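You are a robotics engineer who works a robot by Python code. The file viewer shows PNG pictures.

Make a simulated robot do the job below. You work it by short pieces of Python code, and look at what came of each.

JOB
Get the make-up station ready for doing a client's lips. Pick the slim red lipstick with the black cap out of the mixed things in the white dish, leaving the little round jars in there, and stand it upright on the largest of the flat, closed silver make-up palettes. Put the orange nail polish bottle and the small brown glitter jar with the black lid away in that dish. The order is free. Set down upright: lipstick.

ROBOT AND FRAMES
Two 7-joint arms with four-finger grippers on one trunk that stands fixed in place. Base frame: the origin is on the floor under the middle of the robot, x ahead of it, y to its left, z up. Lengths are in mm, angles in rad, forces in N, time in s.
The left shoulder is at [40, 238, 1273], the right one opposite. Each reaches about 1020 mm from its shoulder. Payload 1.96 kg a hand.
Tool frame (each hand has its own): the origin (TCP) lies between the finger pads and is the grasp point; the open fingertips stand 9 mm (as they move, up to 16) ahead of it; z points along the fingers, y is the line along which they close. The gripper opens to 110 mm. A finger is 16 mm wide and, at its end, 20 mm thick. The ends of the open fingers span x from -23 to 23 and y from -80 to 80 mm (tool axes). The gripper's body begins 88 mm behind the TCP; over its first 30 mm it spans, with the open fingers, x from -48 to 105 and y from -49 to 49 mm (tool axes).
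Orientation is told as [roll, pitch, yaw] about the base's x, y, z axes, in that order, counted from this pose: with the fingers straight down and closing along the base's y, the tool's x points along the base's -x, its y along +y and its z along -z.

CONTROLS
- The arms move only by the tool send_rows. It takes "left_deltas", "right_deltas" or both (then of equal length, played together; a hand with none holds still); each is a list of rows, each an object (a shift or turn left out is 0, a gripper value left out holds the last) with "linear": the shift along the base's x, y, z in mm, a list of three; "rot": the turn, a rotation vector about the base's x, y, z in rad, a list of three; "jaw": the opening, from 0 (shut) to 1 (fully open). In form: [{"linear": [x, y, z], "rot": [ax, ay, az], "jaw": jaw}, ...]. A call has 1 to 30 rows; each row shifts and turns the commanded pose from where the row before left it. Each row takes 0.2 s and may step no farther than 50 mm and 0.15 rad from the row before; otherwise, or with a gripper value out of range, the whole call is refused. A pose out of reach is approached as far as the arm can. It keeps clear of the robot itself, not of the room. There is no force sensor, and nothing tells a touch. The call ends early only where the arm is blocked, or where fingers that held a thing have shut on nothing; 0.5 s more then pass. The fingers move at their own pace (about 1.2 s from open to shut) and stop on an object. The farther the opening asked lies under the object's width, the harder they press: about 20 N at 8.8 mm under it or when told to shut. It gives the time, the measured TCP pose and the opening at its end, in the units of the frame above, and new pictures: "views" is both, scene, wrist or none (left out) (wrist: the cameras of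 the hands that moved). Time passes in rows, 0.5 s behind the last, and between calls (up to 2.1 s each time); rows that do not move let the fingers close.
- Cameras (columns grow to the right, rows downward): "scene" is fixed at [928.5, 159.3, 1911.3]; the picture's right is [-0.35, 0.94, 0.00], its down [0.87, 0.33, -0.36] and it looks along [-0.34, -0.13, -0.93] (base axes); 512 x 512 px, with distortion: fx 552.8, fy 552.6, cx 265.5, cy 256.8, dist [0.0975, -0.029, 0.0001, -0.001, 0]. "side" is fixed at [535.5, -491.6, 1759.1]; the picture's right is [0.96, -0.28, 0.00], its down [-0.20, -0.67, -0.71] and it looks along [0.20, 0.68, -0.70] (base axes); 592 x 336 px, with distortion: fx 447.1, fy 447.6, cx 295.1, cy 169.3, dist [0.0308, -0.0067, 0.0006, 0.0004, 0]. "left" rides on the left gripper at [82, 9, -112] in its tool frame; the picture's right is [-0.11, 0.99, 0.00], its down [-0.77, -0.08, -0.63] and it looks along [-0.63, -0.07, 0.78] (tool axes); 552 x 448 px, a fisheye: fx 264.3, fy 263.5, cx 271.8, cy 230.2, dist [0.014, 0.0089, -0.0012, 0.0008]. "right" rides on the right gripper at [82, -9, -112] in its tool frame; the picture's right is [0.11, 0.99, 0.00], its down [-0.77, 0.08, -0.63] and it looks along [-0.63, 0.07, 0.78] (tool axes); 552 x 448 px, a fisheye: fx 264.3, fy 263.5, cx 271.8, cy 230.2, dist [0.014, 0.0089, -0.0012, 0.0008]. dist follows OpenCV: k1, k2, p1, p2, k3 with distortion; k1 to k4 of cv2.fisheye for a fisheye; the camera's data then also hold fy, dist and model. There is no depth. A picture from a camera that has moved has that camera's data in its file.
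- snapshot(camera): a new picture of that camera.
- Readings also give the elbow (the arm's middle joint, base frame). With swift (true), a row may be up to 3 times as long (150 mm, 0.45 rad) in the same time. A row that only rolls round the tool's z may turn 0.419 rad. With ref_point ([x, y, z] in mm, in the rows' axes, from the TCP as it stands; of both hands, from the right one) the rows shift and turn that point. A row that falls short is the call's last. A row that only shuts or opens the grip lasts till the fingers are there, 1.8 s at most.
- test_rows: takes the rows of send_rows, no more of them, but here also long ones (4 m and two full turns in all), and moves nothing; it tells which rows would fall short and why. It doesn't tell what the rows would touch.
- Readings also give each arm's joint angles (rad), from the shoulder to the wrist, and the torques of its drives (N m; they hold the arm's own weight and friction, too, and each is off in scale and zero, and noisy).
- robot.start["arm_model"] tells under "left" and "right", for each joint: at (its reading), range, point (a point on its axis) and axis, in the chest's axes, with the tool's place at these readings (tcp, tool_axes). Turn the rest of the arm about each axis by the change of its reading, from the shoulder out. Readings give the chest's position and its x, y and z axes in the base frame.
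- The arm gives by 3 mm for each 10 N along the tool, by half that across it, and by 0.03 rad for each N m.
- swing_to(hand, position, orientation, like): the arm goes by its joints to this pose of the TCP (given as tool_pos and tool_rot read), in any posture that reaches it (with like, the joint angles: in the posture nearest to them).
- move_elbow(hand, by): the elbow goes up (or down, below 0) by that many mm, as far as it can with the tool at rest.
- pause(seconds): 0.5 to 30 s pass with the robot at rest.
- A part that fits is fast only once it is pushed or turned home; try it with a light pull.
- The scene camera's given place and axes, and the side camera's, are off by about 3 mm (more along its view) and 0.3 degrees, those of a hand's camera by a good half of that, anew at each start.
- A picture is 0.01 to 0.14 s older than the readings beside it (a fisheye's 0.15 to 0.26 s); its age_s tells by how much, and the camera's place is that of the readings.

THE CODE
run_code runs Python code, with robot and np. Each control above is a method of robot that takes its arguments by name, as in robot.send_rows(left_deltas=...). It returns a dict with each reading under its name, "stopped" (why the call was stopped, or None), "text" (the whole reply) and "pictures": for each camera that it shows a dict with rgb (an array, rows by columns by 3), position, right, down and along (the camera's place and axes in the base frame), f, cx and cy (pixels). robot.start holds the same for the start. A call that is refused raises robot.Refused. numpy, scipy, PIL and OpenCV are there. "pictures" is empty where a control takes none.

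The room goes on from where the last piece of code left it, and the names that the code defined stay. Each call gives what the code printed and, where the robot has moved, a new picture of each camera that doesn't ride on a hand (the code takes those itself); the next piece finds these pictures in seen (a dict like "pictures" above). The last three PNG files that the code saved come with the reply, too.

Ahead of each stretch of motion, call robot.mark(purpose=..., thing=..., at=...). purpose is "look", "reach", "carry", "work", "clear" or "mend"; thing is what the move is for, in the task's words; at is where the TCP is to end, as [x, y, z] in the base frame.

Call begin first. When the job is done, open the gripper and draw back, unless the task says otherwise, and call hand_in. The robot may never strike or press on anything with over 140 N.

Request:
begin()

```text
The code runs in /workdir/runs/start0.
clock: 0.0
left_tool_pos: [484.8, 204.6, 1266.1]
left_tool_rot: [-0.001, 0.001, 0.097]
left_grip_width: 110.1
left_joint angles: [1.981, 0.749, -1.503, 1.962, -1.934, 2.206, -2.56]
left_joint torques: [26.8, -3.89, 12.34, -1.63, 0.19, 0.01, 0.17]
left_elbow: [358.0, 514.8, 1412.4]
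right_tool_pos: [428.7, -123.3, 1265.7]
right_tool_rot: [-0.001, -0.001, 0.093]
right_grip_width: 110.0
right_joint angles: [1.845, 0.572, -1.258, 2.082, -1.991, 2.332, -2.489]
right_joint torques: [22.17, -1.82, 7.42, -4.52, 0.31, -0.58, 0.02]
right_elbow: [413.5, -450.1, 1390.2]
chest position: [0.4, -0.1, 1273.3]
chest axes: [[1.0, 0.0, 0.0], [0.0, 1.0, 0.0], [0.0, 0.0, 1.0]]
at 0 s; pictures: scene, side
```

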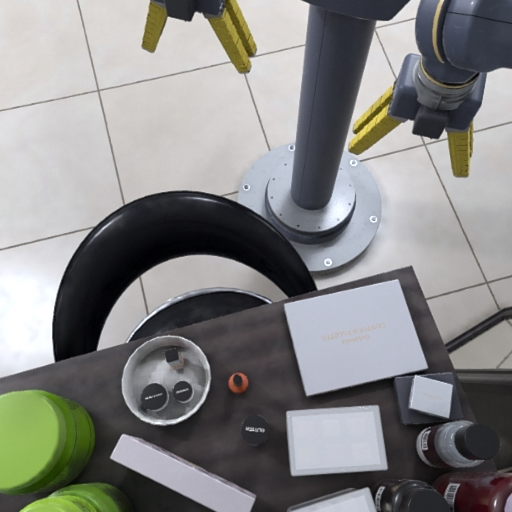

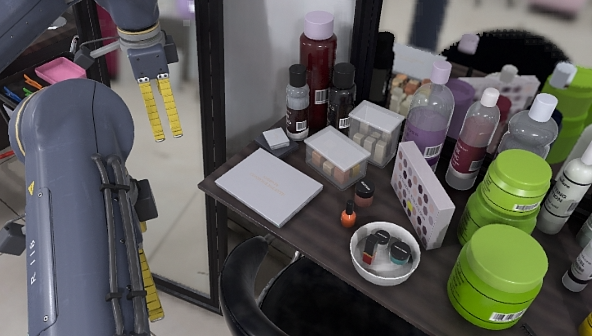

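```python
import cv2, PIL.Image as I
print(robot.start.keys())
print(robot.start['arm_model'])
P=robot.start['pictures']
for k,v in P.items(): print(k,{a:b for a,b in v.items() if a!='rgb'})
def crop(p,x0,y0,x1,y1,s,name):
    im=p['rgb'][y0:y1,x0:x1]
    im=cv2.resize(im,None,fx=s,fy=s,interpolation=cv2.INTER_CUBIC)
    I.fromarray(im).save(name)
crop(P['scene'],100,300,320,480,5,'a.png')
crop(P['side'],310,150,460,300,7,'b.png')
l=robot.snapshot(camera='left'); r=robot.snapshot(camera='right')
print(l.keys())
I.fromarray(np.hstack([l['pictures']['left']['rgb'],r['pictures']['right']['rgb']])).save('c.png')
```

```text
dict_keys(['stopped', 'text', 'clock', 'left_tool_pos', 'left_tool_rot', 'left_grip_width', 'left_joint angles', 'left_joint torques', 'left_elbow', 'right_tool_pos', 'right_tool_rot', 'right_grip_width', 'right_joint angles', 'right_joint torques', 'right_elbow', 'chest position', 'chest axes', 'pictures', 'arm_model'])
{'left': {'at': [1.98077, 0.74857, -1.50273, 1.96175, -1.934, 2.20679, -2.5611], 'range': [[-1.15192, 2.96706], [-0.40143, 2.56563], [-2.56563, 2.56563], [0.03491, 2.51327], [-2.86234, 2.86234], [-2.86234, 2.86234], [-3.00197, 3.00197]], 'point': [[40.0, 161.1, 0.0], [40.0, 238.3, 0.0], [129.2, 328.7, 38.8], [357.0, 515.3, 140.2], [417.5, 424.1, 175.0], [486.3, 205.7, 220.9], [486.3, 205.6, 165.9]], 'axis': [[0.0, -1.0, 0.0], [-0.3986, 0.0, 0.9171], [-0.6719, -0.6806, -0.292], [0.4401, -0.0498, -0.8966], [-0.2947, 0.9352, -0.1966], [0.4038, 0.767, 0.4987], [0.0005, 0.0016, 1.0]], 'slides': [False, False, False, False, False, False, False], 'tcp': [486.2, 205.3, -6.9], 'tool_axes': [[-0.9954, -0.0956, 0.0006], [-0.0956, 0.9954, -0.0016], [-0.0005, -0.0016, -1.0]]}, 'right': {'at': [1.84499, 0.57229, -1.25908, 2.08288, -1.9916, 2.33193, -2.48832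], 'range': [[-1.15192, 2.96706], [-0.40143, 2.56563], [-2.56563, 2.56563], [0.03491, 2.51327], [-2.86234, 2.86234], [-2.86234, 2.86234], [-3.00197, 3.00197]], 'point': [[40.0, -161.1, 0.0], [40.0, -238.3, 0.0], [147.4, -310.2, 30.2], [411.8, -451.5, 115.1], [437.8, -348.3, 158.1], [429.3, -123.4, 220.6], [429.3, -123.4, 165.6]], 'axis': [[0.0, -1.0, 0.0], [0.2708, 0.0, -0.9626], [0.8093, -0.5415, 0.2276], [-0.4176, -0.2578, 0.8713], [-0.0364, 0.9629, 0.2674], [-0.5881, 0.636, -0.4997], [-0.0003, 0.0005, -1.0]], 'slides': [False, False, False, False, False, False, False], 'tcp': [429.2, -123.3, -7.3], 'tool_axes': [[-0.9957, -0.093, 0.0003], [-0.093, 0.9957, 0.0005], [-0.0003, 0.0005, -1.0]]}}
scene {'position': array([ 928.5,  159.3, 1911.3]), 'right': array([-0.3502,  0.9367,  0.    ]), 'down': array([ 0.8728,  0.3263, -0.3629]), 'along': array([-0.3399, -0.1271, -0.9318]), 'f': 552.8, 'cx': 265.5, 'cy': 256.8, 'fy': 552.6, 'dist': array([ 0.0975, -0.029 ,  0.0001, -0.001 ,  0.    ]), 'model': 'radial', 'age_s': 0.083}
right {'position': array([ 349.4, -141.4, 1376.9]), 'right': array([-1.985e-01,  9.801e-01,  9.000e-04]), 'down': array([0.7614, 0.1536, 0.6298]), 'along': array([ 0.6172,  0.1258, -0.7767]), 'f': 264.3, 'cx': 271.8, 'cy': 230.2, 'fy': 263.5, 'dist': array([ 0.014 ,  0.0089, -0.0012,  0.0008]), 'model': 'fisheye', 'age_s': 0.253}
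left {'position': array([ 402.8,  207. , 1378.4]), 'right': array([ 0.0108,  0.9999, -0.0018]), 'down': array([ 0.7779, -0.0072,  0.6284]), 'along': array([ 0.6283, -0.0082, -0.7779]), 'f': 264.3, 'cx': 271.8, 'cy': 230.2, 'fy': 263.5, 'dist': array([ 0.014 ,  0.0089, -0.0012,  0.0008]), 'model': 'fisheye', 'age_s': 0.25}
side {'position': array([ 535.5, -491.6, 1759.1]), 'right': array([ 0.9589, -0.2837,  0.    ]), 'down': array([-0.1986, -0.6713, -0.7141]), 'along': array([ 0.2025,  0.6847, -0.7001]), 'f': 447.1, 'cx': 295.1, 'cy': 169.3, 'fy': 447.6, 'dist': array([ 0.0308, -0.0067,  0.0006,  0.0004,  0.    ]), 'model': 'radial', 'age_s': 0.103}
dict_keys(['stopped', 'text', 'taken', 'pictures'])
at 0 s; pictures: a.png, b.png, c.png
```

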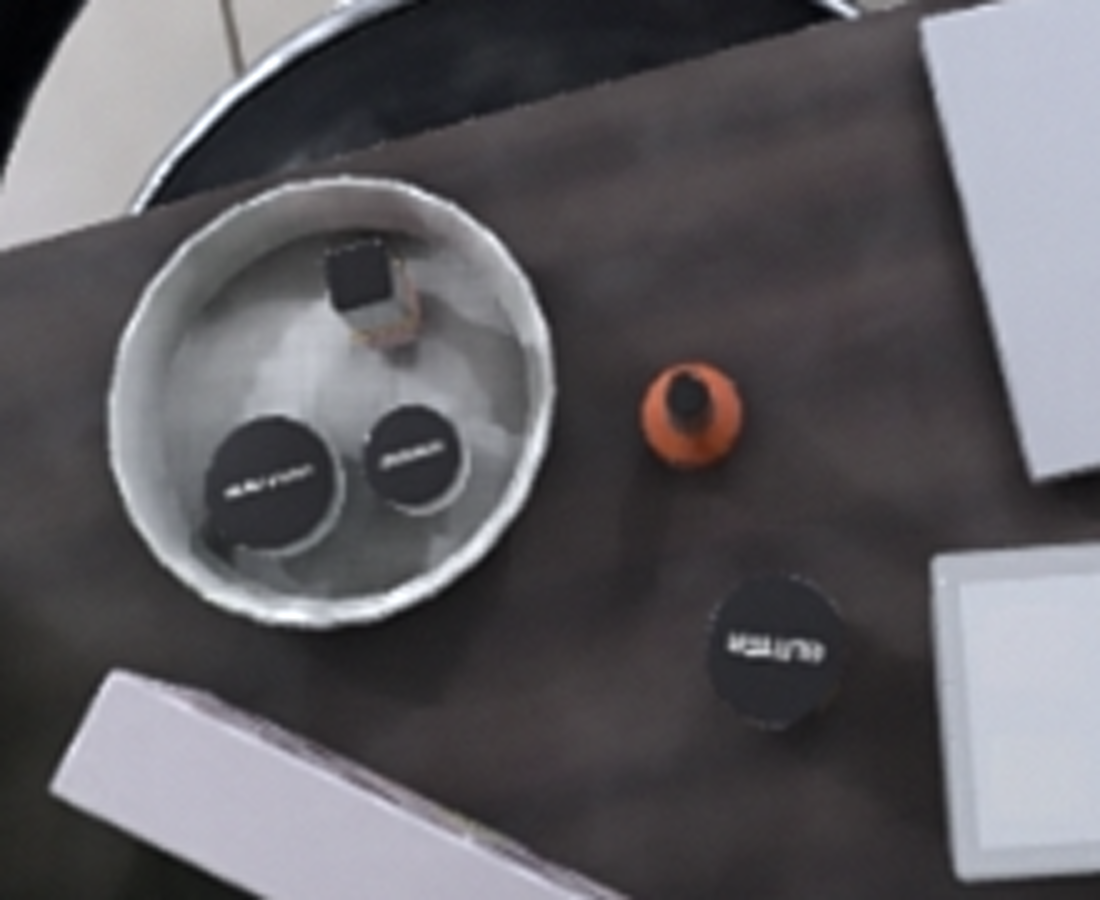

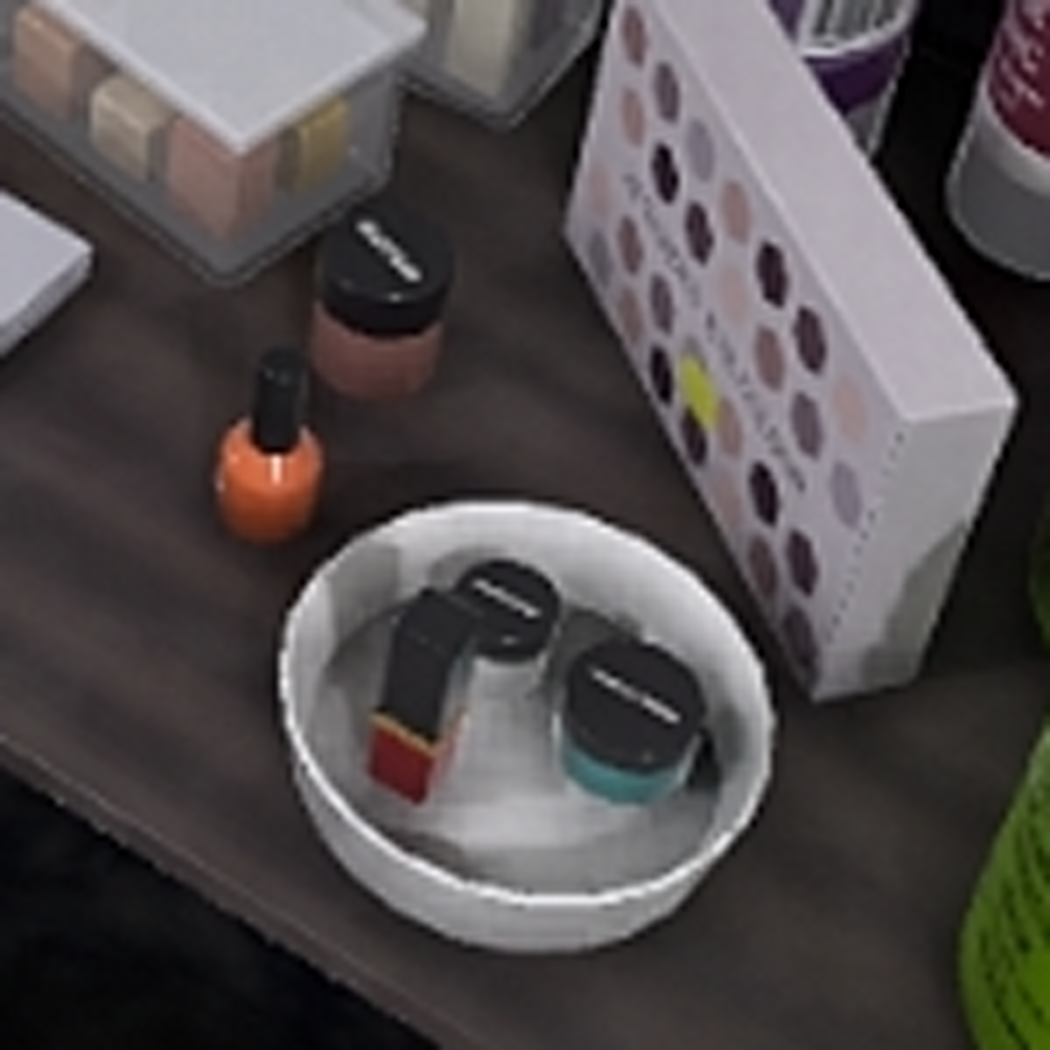

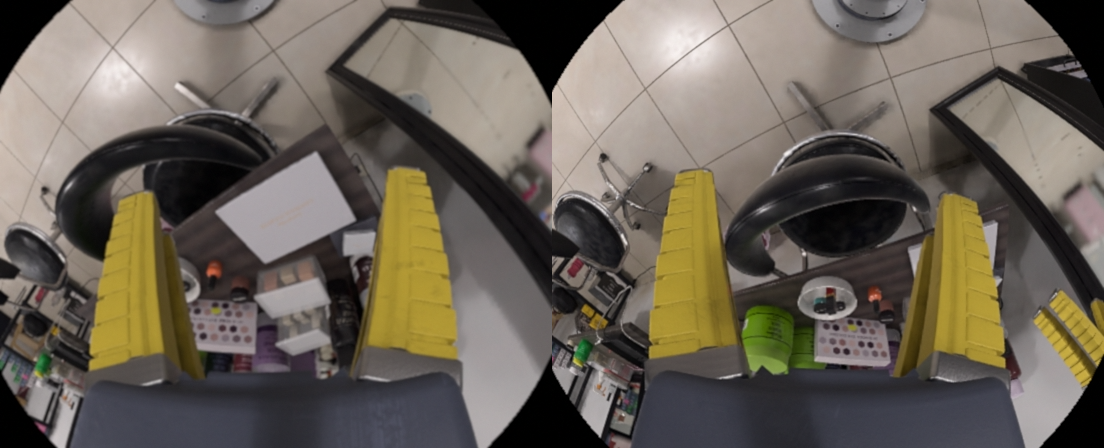

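```python
def Kof(p): return np.array([[p['f'],0,p['cx']],[0,p.get('fy',p['f']),p['cy']],[0,0,1.]])
def Rof(p): return np.array([p['right'],p['down'],p['along']])
def ray(p,uv):
    a=np.array(uv,float).reshape(1,1,2)
    if p['model']=='fisheye': n=cv2.fisheye.undistortPoints(a,Kof(p),np.array(p['dist'],float)).ravel()
    else: n=cv2.undistortPoints(a,Kof(p),np.array(p['dist'],float)).ravel()
    d=Rof(p).T@np.array([n[0],n[1],1]); return np.array(p['position'],float),d/np.linalg.norm(d)
def proj(p,X):
    X=np.array(X,float).reshape(-1,3); c=(X-p['position'])@Rof(p).T
    if p['model']=='fisheye': u,_=cv2.fisheye.projectPoints(c.reshape(-1,1,3),np.zeros(3),np.zeros(3),Kof(p),np.array(p['dist'],float))
    else: u,_=cv2.projectPoints(c.reshape(-1,1,3),np.zeros(3),np.zeros(3),Kof(p),np.array(p['dist'],float))
    return u.reshape(-1,2)
def tri(*obs):
    A=np.zeros((3,3));b=np.zeros(3);rs=[]
    for p,uv in obs:
        o,d=ray(p,uv);M=np.eye(3)-np.outer(d,d);A+=M;b+=M@o;rs.append((o,M))
    X=np.linalg.solve(A,b)
    return X.round(1),[round(float(np.linalg.norm(M@(X-o))),1) for o,M in rs]
def onz(p,uv,z):
    o,d=ray(p,uv); return (o+d*(z-o[2])/d[2]).round(1)
def un(x0,y0,s): return lambda u,v:(x0+(u+.5)/s-.5,y0+(v+.5)/s-.5)
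A=un(100,300,5);B=un(310,150,7)
S=P['scene'];D=P['side']
for n,a,b in [('lip top',(358,274),(442,617)),('polish top',(687,392),(283,364)),('glitter top',(776,650),(388,250)),('jar small',(412,455),(508,598)),('jar big',(270,482),(636,696)),('pal corner',(1037,478),(92,247)),('box top c',(118,671),(905,418)),('box top c2',(52,790),(1015,402)),('clear box',(934,559),(240,147))]:
    print(n,tri((S,A(*a)),(D,B(*b))))
crop(S,270,250,490,440,5,'a.png')
crop(D,190,110,350,240,7,'b.png')
crop(P['right'],220,250,380,380,7,'c.png')
```

```text
lip top (array([ 822.5,  -35.3, 1068.5]), [2.1, 2.1])
polish top (array([ 819.2,   70.6, 1058. ]), [1.9, 1.9])
glitter top (array([ 877.3,  121.8, 1038. ]), [1.5, 1.5])
jar small (array([ 862.2,   -6. , 1024.9]), [1.7, 1.7])
jar big (array([ 884.6,  -45. , 1020.4]), [1.7, 1.7])
pal corner (array([ 798.6,  179.5, 1005.2]), [2.3, 2.3])
box top c (array([ 948.3,  -40.6, 1115.6]), [1.9, 1.9])
box top c2 (array([ 980.6,  -43.5, 1114.7]), [1.4, 1.4])
clear box (array([ 838.8,  157.4, 1061.1]), [1.7, 1.7])
at 0 s; pictures: a.png, b.png, c.png
```

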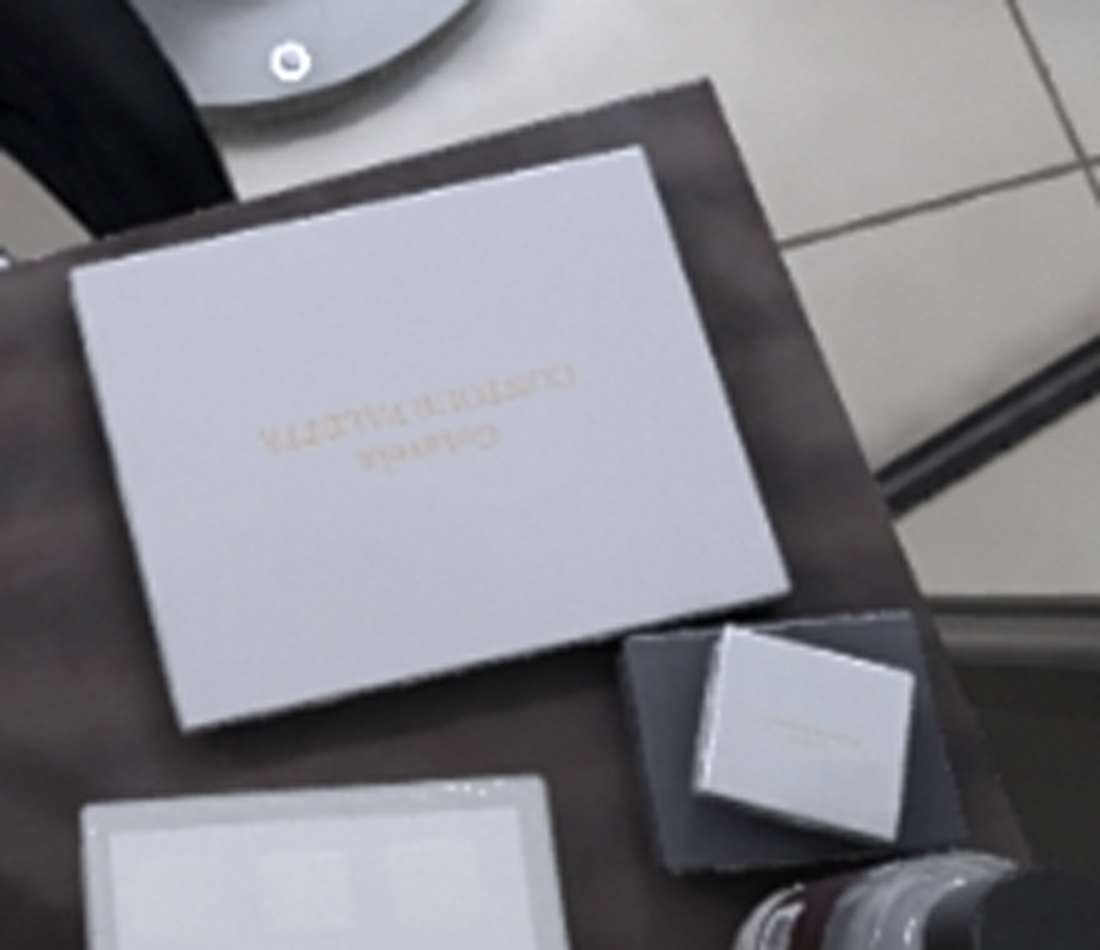

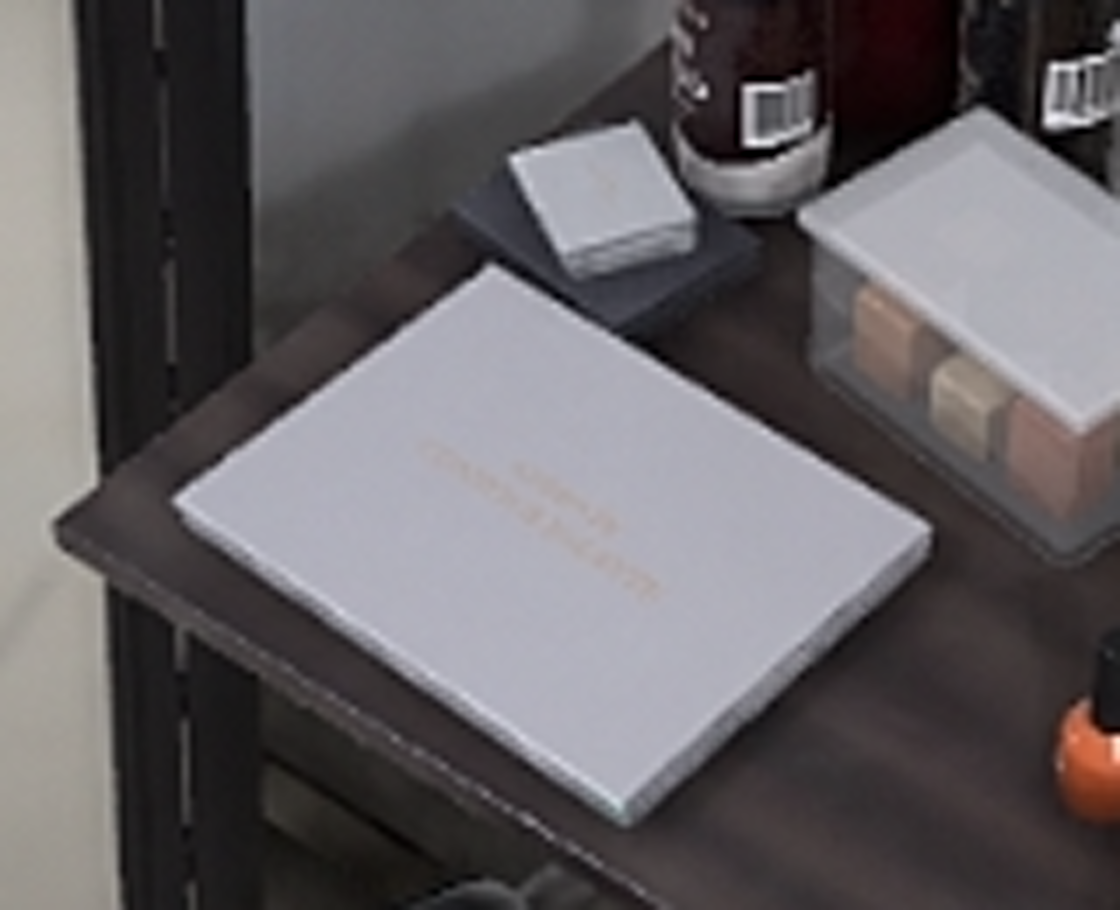

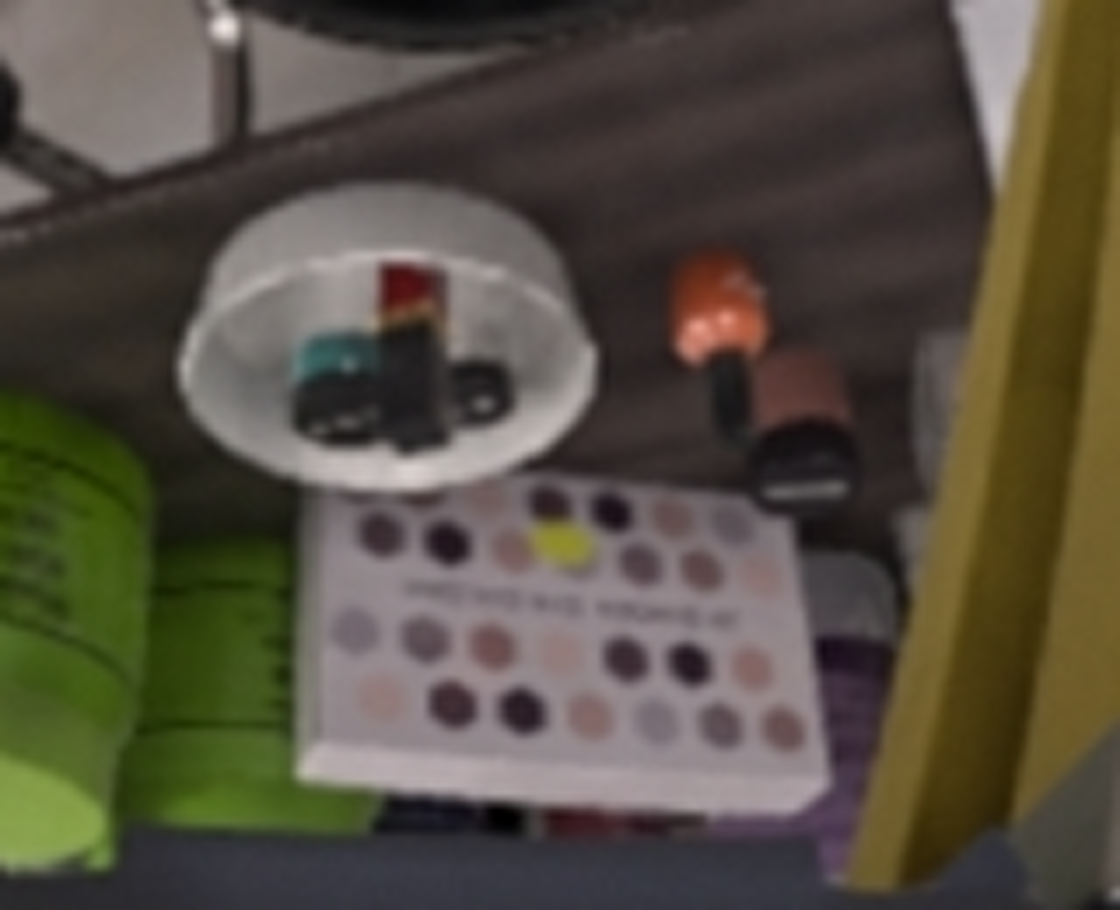

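```python
A2=un(270,250,5);B2=un(190,110,7);C2=un(220,250,7)
pal=[]
for n,a,b in [('p1',(72,269),(625,804)),('p2',(640,147),(172,501)),('p3',(791,588),(492,262)),('p4',(186,729),(932,529)),('table',(708,78),(54,524)),('s1',(728,626),(508,157)),]:
    r_=tri((S,A2(*a)),(D,B2(*b)));print(n,r_);pal.append(r_[0])
print(np.mean(pal[:4],0))
R0=P['right'];L0=P['left']
for x in pal[:5]: print(proj(L0,x))
print('lip',tri((S,A(358,274)),(D,B(442,617)),(R0,C2(415,436))))
print('box',tri((S,A(118,671)),(D,B(905,418)),(R0,C2(314,745))))
print('glit',tri((S,A(776,650)),(D,B(388,250)),(R0,C2(804,490))))
# dish rim
from scipy.optimize import least_squares
rimS=[(108,420),(140,305),(215,220),(345,176),(450,205),(520,280),(553,390),(520,515),(440,595),(320,630),(220,608),(140,530)]
rimD=[(279,665),(315,575),(400,518),(500,501),(620,527),(715,600),(774,720),(745,810),(670,880),(550,906),(420,875),(320,785)]
rimR=[(180,370),(240,292),(380,250),(520,280),(597,360),(540,450),(390,492),(240,455)]
def res(q):
    o=[]
    for p,f,pts in((S,A,rimS),(D,B,rimD)):
        for u in pts:
            oo,d=ray(p,f(*u));X=oo+d*(q[2]-oo[2])/d[2];o.append(np.hypot(X[0]-q[0],X[1]-q[1])-q[3])
    return o
f=least_squares(res,[850,-30,1040,70]);print(f.x,np.round(f.fun,1))
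print('lip corners',[onz(S,A(*u),1068.5) for u in[(325,250),(383,238),(393,296),(335,310)]])
print('lip bottom',[onz(D,B(*u),995) for u in[(369,776),(420,803)]])
print('glit',[onz(S,A(*u),1038) for u in[(706,650),(846,650),(776,575),(776,728)]])
print('pol',[onz(S,A(*u),1020) for u in[(641,415),(743,415),(692,362),(692,468)]])
print('jb',[onz(S,A(*u),1020) for u in[(205,485),(335,480),(270,415),(270,550)]])
print('js',[onz(S,A(*u),1025) for u in[(364,455),(460,455),(412,404),(412,506)]])
crop(L0,160,110,400,370,4,'a.png')
crop(S,0,330,512,512,2.5,'b.png')
crop(D,250,0,592,336,3,'c.png')
```

```text
p1 (array([ 669.9,   94. , 1007.8]), [2.7, 2.7])
p2 (array([ 558.9,  262.4, 1005.9]), [1.9, 1.9])
p3 (array([ 688.3,  346.7, 1008.4]), [2.2, 2.2])
p4 (array([ 798.8,  179.3, 1004.2]), [2.2, 2.2])
table (array([519.1, 279.6, 989.6]), [2.2, 2.2])
s1 (array([ 706.9,  327.7, 1062. ]), [12.4, 12.4])
[ 678.975  220.6   1006.575]
[[209.68656374 216.45292331]]
[[309.93181057 155.7826381 ]]
[[350.80051379 223.92733727]]
[[260.73977714 265.63613869]]
[[321.23191855 128.1464963 ]]
lip (array([ 822. ,  -33.1, 1062.6]), [3.1, 4.4, 4.1])
box (array([ 948.7,  -39.5, 1112.1]), [2.0, 3.2, 2.4])
glit (array([ 877. ,  123.8, 1033.9]), [1.9, 3.2, 2.7])
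[ 853.85895415  -36.62569414 1023.14315227   69.2385274 ] [-0.5 -0.2  0.9  1.9  1.2 -0.4  0.8  1.7  1.  -0.3 -0.7 -1.6 -1.3 -1.5
 -1.6 -0.4  1.1  0.1  1.5 -0.7 -0.1  0.3  0.5 -1.8]
lip corners [array([ 817.5,  -46.7, 1068.5]), array([ 808. ,  -31.6, 1068.5]), array([ 823.2,  -21.5, 1068.5]), array([ 833. ,  -36.2, 1068.5])]
lip bottom [array([812.1, -34.3, 995. ]), array([822.5, -46.8, 995. ])]
glit [array([ 883.3,  102.9, 1038. ]), array([ 868.7,  142.3, 1038. ]), array([ 856. ,  114.9, 1038. ]), array([ 896.3,  130.4, 1038. ])]
pol [array([ 824.3,   56.7, 1020. ]), array([ 813.1,   86.9, 1020. ]), array([ 803.3,   65.7, 1020. ]), array([ 833.8,   77.8, 1020. ])]
jb [array([ 890.8,  -62.7, 1020. ]), array([ 875.6,  -25.4, 1020. ]), array([ 864.5,  -52.9, 1020. ]), array([ 901.5,  -35.4, 1020. ])]
js [array([ 866. ,  -19.1, 1025. ]), array([ 855.7,    8.9, 1025. ]), array([ 846.6,  -11.5, 1025. ]), array([ 874.9,    1.2, 1025. ])]
at 0 s; pictures: a.png, b.png, c.png
```

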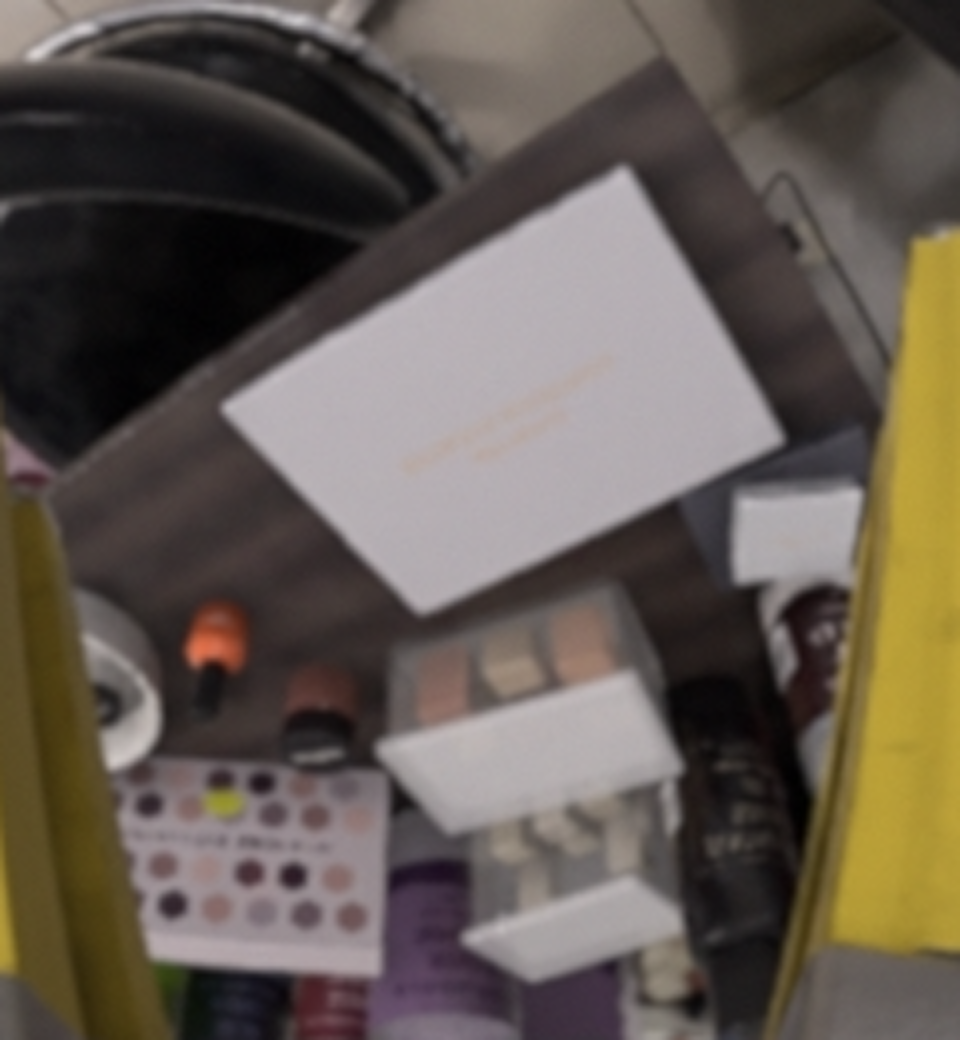

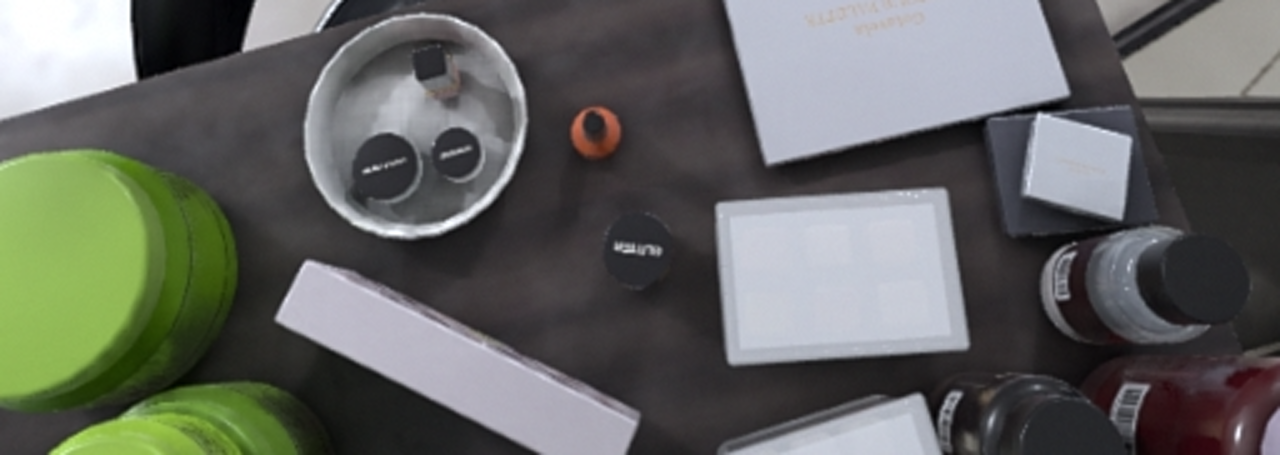

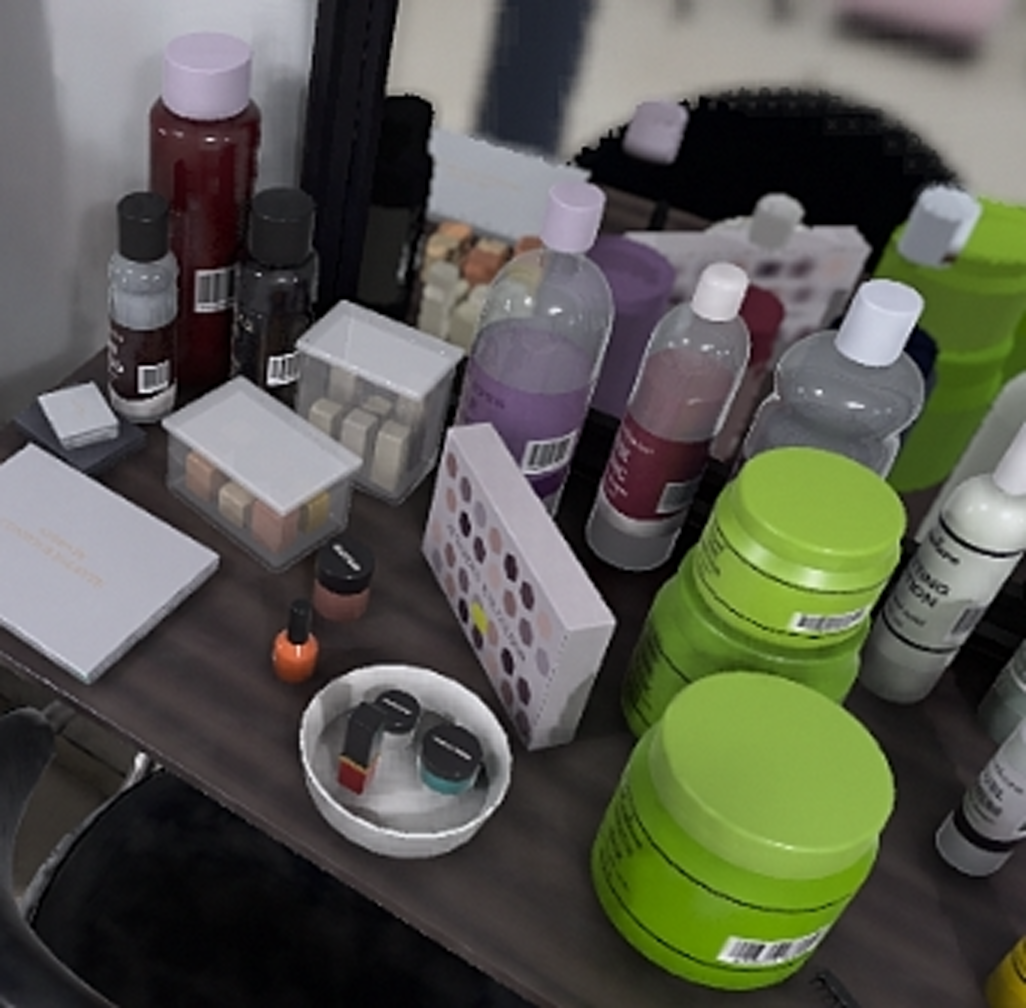

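```python
crop(S,335,50,495,190,7,'a.png')
crop(S,130,0,270,90,8,'b.png')
crop(D,110,20,210,160,7,'c.png')
```

```text
at 0 s; pictures: a.png, b.png, c.png
```

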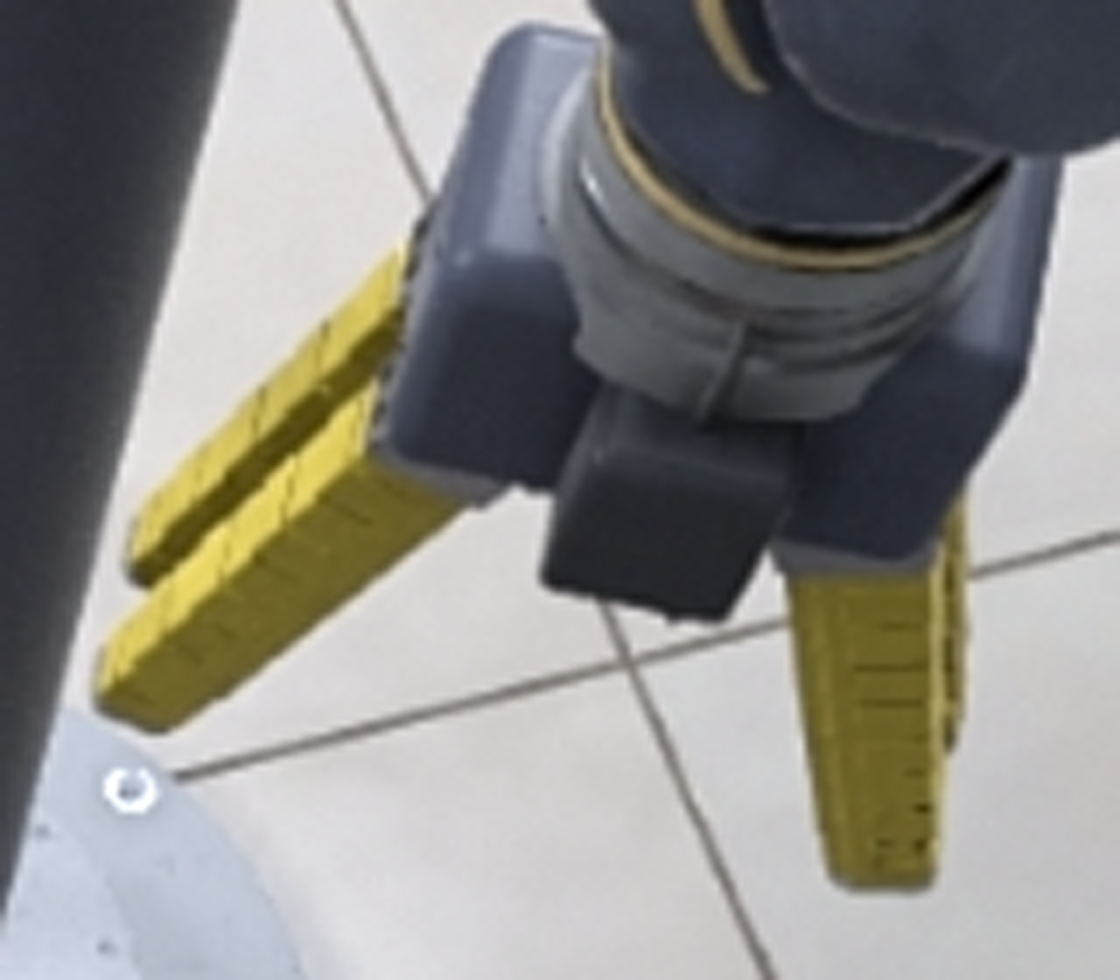

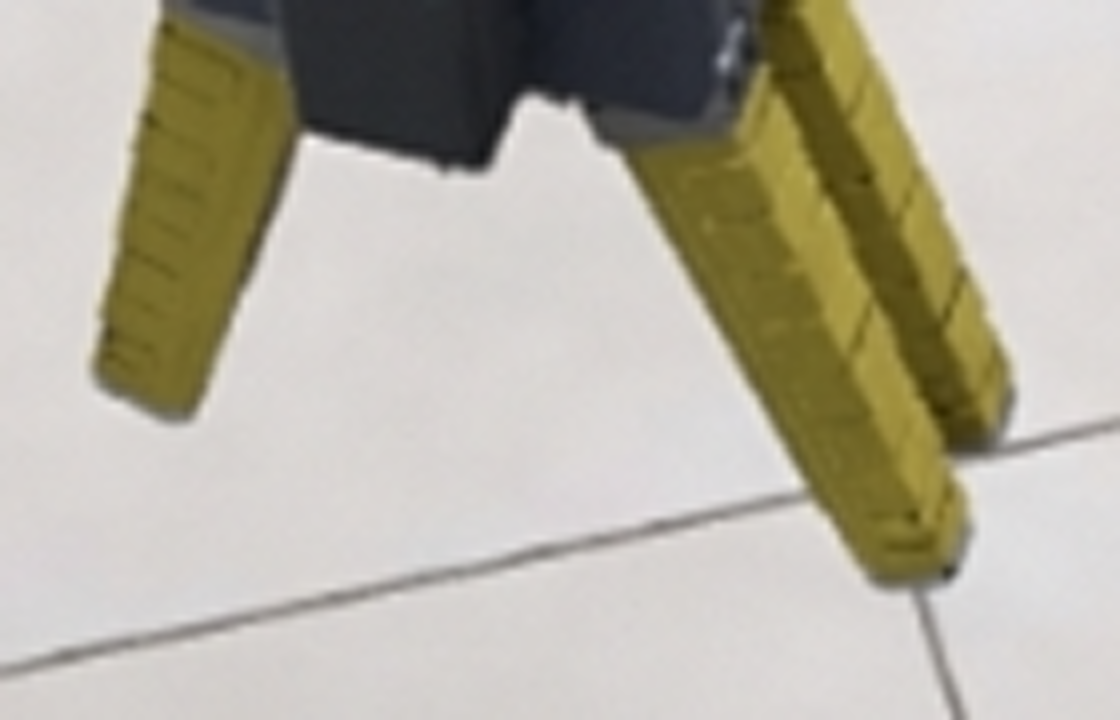

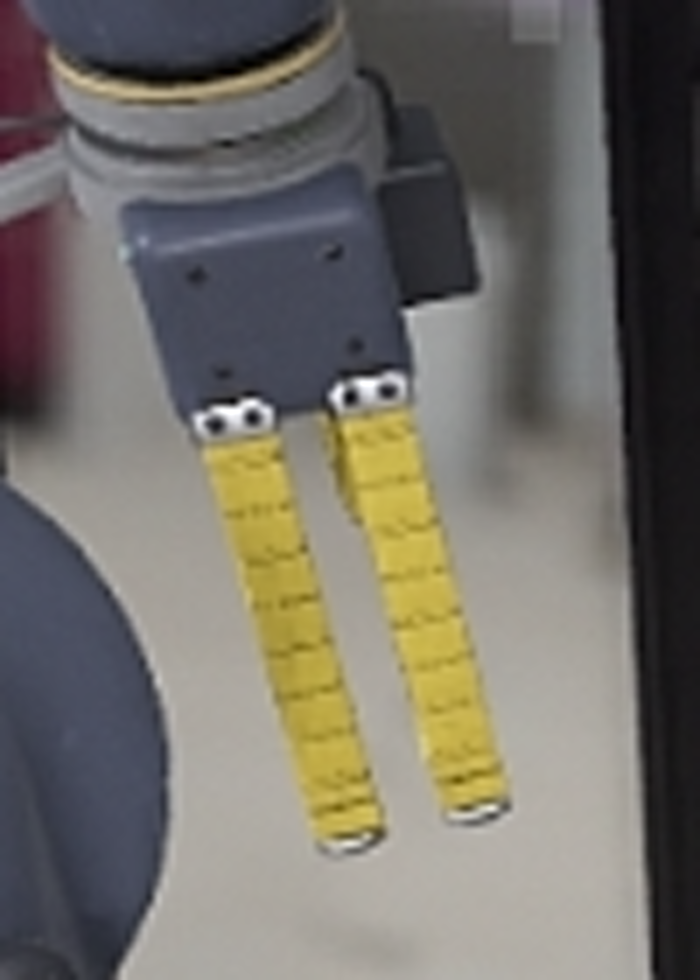

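```python
from scipy.spatial.transform import Rotation as Rot
A3=un(160,110,4)
obs={
'lip':[('S',A(358,274)),('D',B(442,617)),('R0',C2(415,436))],
'pol':[('S',A(687,392)),('D',B(283,364)),('R0',C2(736,436)),('L0',A3(206,708))],
'gl':[('S',A(776,650)),('D',B(388,250)),('R0',C2(804,490)),('L0',A3(316,757))],
'js':[('S',A(412,455)),('D',B(508,598))],
'jb':[('S',A(270,482)),('D',B(636,696))],
'bx1':[('S',A(118,671)),('D',B(905,418)),('R0',C2(314,745))],
'bx2':[('S',A(52,790)),('D',B(1015,402)),('R0',C2(296,780))],
'cb1':[('S',A2(82,805)),('D',B2(1080,430)),('L0',A3(376,746))],
'cb2':[('S',A2(543,774)),('D',B2(797,216)),('L0',A3(633,670))],
'p1':[('S',A2(72,269)),('D',B2(625,804)),('L0',A3(220,407))],
'p2':[('S',A2(640,147)),('D',B2(172,501)),('L0',A3(628,168))],
'p3':[('S',A2(791,588)),('D',B2(492,262)),('L0',A3(786,440))],
'p4':[('S',A2(186,729)),('D',B2(932,529)),('L0',A3(421,616))],
'tb':[('S',A2(708,78)),('D',B2(54,524)),('L0',A3(666,62))],
}
cams={'S':S,'D':D,'R0':R0,'L0':L0}
for k in obs:
    X=tri(*[(cams[c],u) for c,u in obs[k][:2]])[0]
    print(k,X,[(c,(proj(cams[c],X)[0]-u).round(1)) for c,u in obs[k][2:]])
def fk(h,q):
    m=robot.start['arm_model'][h];T=np.eye(4);pts=[]
    for i in range(7):
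        a=np.array(m['axis'][i]);a/=np.linalg.norm(a);p=np.array(m['point'][i])
        pts.append((T@np.r_[p,1])[:3]+[0,0,1273.3])
        Ti=np.eye(4);Ti[:3,:3]=Rot.from_rotvec(a*(q[i]-m['at'][i])).as_matrix();Ti[:3,3]=p-Ti[:3,:3]@p;T=T@Ti
    return (T@np.r_[m['tcp'],1])[:3]+[0,0,1273.3],T[:3,:3]@np.array(m['tool_axes']).T,pts
for e in [0.035,.2,.3,.4,.5,.6,.8]:
    q=list(robot.start['arm_model']['left']['at']);q[3]=e
    _,_,pts=fk('left',q);print(e,np.linalg.norm(pts[5]-pts[1]))
```

```text
lip [ 822.5  -35.3 1068.5] [('R0', array([-2.5,  3.5]))]
pol [ 819.2   70.6 1058. ] [('R0', array([-1.8,  2.8])), ('L0', array([-4.6,  4.8]))]
gl [ 877.3  121.8 1038. ] [('R0', array([-1.3,  2.2])), ('L0', array([-3. ,  2.1]))]
js [ 862.2   -6.  1024.9] []
jb [ 884.6  -45.  1020.4] []
bx1 [ 948.3  -40.6 1115.6] [('R0', array([-1.1,  1.9]))]
bx2 [ 980.6  -43.5 1114.7] [('R0', array([-1.9,  1.3]))]
cb1 [ 838.1  156.4 1061. ] [('L0', array([-4.3,  3. ]))]
cb2 [ 782.1  280.6 1061.9] [('L0', array([-4.2,  4.1]))]
p1 [ 669.9   94.  1007.8] [('L0', array([-4.9,  5.1]))]
p2 [ 558.9  262.4 1005.9] [('L0', array([-6.7,  4.2]))]
p3 [ 688.3  346.7 1008.4] [('L0', array([-5.3,  4.3]))]
p4 [ 798.8  179.3 1004.2] [('L0', array([-4.1,  2. ]))]
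tb [519.1 279.6 989.6] [('L0', array([-4.9,  3. ]))]
0.035 787.0034352332185
0.2 788.7056507176568
0.3 787.166300927076
0.4 783.6904751649903
0.5 778.2872765764379
0.6 770.9708709265087
0.8 750.6803089889752
at 0 s; pictures: none, as the robot has not moved
```

```python
def adj(p,v):
    q=dict(p);Rm=Rot.from_rotvec(v[3:]).as_matrix()
    q['position']=np.array(p['position'])+v[:3]
    for k in('right','down','along'): q[k]=Rm@np.array(p[k])
    return q
def BA(cams,obs,mount,pix=0.5):
    # mount: camera name -> group; the error of a group is in its camera's axes
    groups=sorted(set(mount.values()));names=list(obs);wr=[c for c in cams if mount[c] in 'LR']
    X0=np.array([tri(*[(cams[c],u) for c,u in obs[k]])[0] for k in names])
    sg={'S':[3,3,5]+[.0052]*3,'D':[3,3,5]+[.0052]*3,'L':[1.8,1.8,2.5]+[.0035]*3,'R':[1.8,1.8,2.5]+[.0035]*3}
    sp=np.array([.8]*3+[.002]*3)
    def unpack(x):
        g={k:x[6*i:6*i+6]*sg[k] for i,k in enumerate(groups)};o=6*len(groups)
        w={k:x[o+6*i:o+6*i+6]*sp for i,k in enumerate(wr)};o+=6*len(wr)
        cc={}
        for c,p in cams.items():
            v=g[mount[c]];Rm=Rof(p).T;v=np.r_[Rm@v[:3],Rm@v[3:]]
            if c in w: v=v+w[c]
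            cc[c]=adj(p,v)
        return cc,X0+x[o:].reshape(-1,3),o,g
    def rs(x):
        cc,X,o,g=unpack(x);r=[x[:o]]
        for k,Xk in zip(names,X):
            for c,u in obs[k]: r.append((proj(cc[c],Xk)[0]-u)/pix)
        z=[X[names.index(k)][2] for k in('p1','p2','p3','p4')];r.append((np.array(z)-np.mean(z))/0.5)
        return np.concatenate(r)
    f=least_squares(rs,np.zeros(6*len(groups)+6*len(wr)+X0.size),loss='soft_l1',f_scale=2.5)
    cc,X,o,g=unpack(f.x)
    for k in g: print(k,(g[k]/sg[k]).round(1))
    for k,Xk in zip(names,X): print(k,Xk.round(1),' '.join(f"{c}{(proj(cc[c],Xk)[0]-u).round(1)}" for c,u in obs[k]))
    return cc,dict(zip(names,X)),g
mount={'S':'S','D':'D','R0':'R','L0':'L'}
cc,W,g=BA(cams,obs,mount)
R00=np.diag([-1.,1,-1])
def Rt(rpy): return Rot.from_euler('xyz',rpy).as_matrix()@R00
def overlay(p,pts,box,s,name,lines=()):
    x0,y0,x1,y1=box
    im=cv2.resize(p['rgb'][y0:y1,x0:x1],None,fx=s,fy=s,interpolation=cv2.INTER_CUBIC).copy()
    t=lambda X:np.round((proj(p,X)-[x0,y0]+.5)*s-.5).astype(np.int32)
    if len(pts):
        for u in t(pts): cv2.circle(im,tuple(int(a) for a in u),3,(255,0,0),-1)
    for L in lines: cv2.polylines(im,[t(L)],False,(0,255,255),1)
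    I.fromarray(im).save(name)
st=robot.start
def tips(st,h):
    return np.array([st[h+'_tool_pos']+Rt(st[h+'_tool_rot'])@np.array([x,s*y,z]) for x in(-23,-7,7,23) for s in(-1,1) for y,z in((55,0),(58,9),(78,2))])
overlay(R0,tips(st,'right'),(70,140,480,400),3,'a.png')
overlay(L0,tips(st,'left'),(70,140,480,400),3,'b.png')
overlay(cc['S'],np.r_[tips(st,'left'),tips(st,'right')],(130,0,490,200),3.5,'c.png')
```

```text
D [-0.9  0.1 -0.2 -0.  -0.5  0.2]
L [-0.3  0.2  0.2  0.  -0.3 -0.6]
R [ 0.  -0.   0.1  0.2  0.2 -0. ]
S [ 0.3  0.5 -0.2 -0.6  0.8 -0.1]
lip [ 822.4  -30.  1059.2] S[0.2 0.2] D[-0.4  0.2] R0[-0.3  0.4]
pol [ 819.1   77.  1048.2] S[0.3 0.2] D[-0.2  0.4] R0[ 0.1 -0.4] L0[-0.3  0.8]
gl [ 878.   127.8 1030.9] S[-0.2 -0.3] D[ 0.5 -0.1] R0[0.1 0.3] L0[ 0.4 -0.5]
js [ 8.6280e+02 -6.0000e-01  1.0162e+03] S[ 0.1 -0. ] D[0.1 0. ]
jb [ 885.3  -39.9 1011.6] S[-0.  0.] D[-0. -0.]
bx1 [ 949.5  -36.1 1108.6] S[-0.3  0. ] D[-0.1  0. ] R0[ 0.4 -0.1]
bx2 [ 982.1  -38.7 1108.4] S[ 0.1 -0.1] D[ 0.2 -0.3] R0[-0.3 -0.3]
cb1 [ 838.4  163.3 1053.4] S[0.1 0. ] D[ 0.1 -0.1] L0[-0.2 -0.1]
cb2 [ 781.3  288.9 1053.2] S[-0.2  0. ] D[-0.3  0.2] L0[0.3 0.2]
p1 [667.7 100.6 997.7] S[-0.2  0.1] D[-0.5  0.3] L0[0.2 0.3]
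p2 [555.8 271.4 997.5] S[ 0.5 -0.2] D[ 0.1 -0.3] L0[-0.5  0.1]
p3 [686.4 357.1 997.7] S[0.3 0.2] D[-0.2  0.3] L0[-0.4 -0.1]
p4 [798.8 186.4 997.6] S[-0.2 -0. ] D[ 0.2 -0.6] L0[-0.  -0.5]
tb [516.2 287.3 981.7] S[-0.5 -0.2] D[ 0.4 -0.2] L0[ 0.4 -0.2]
at 0 s; pictures: a.png, b.png, c.png
```

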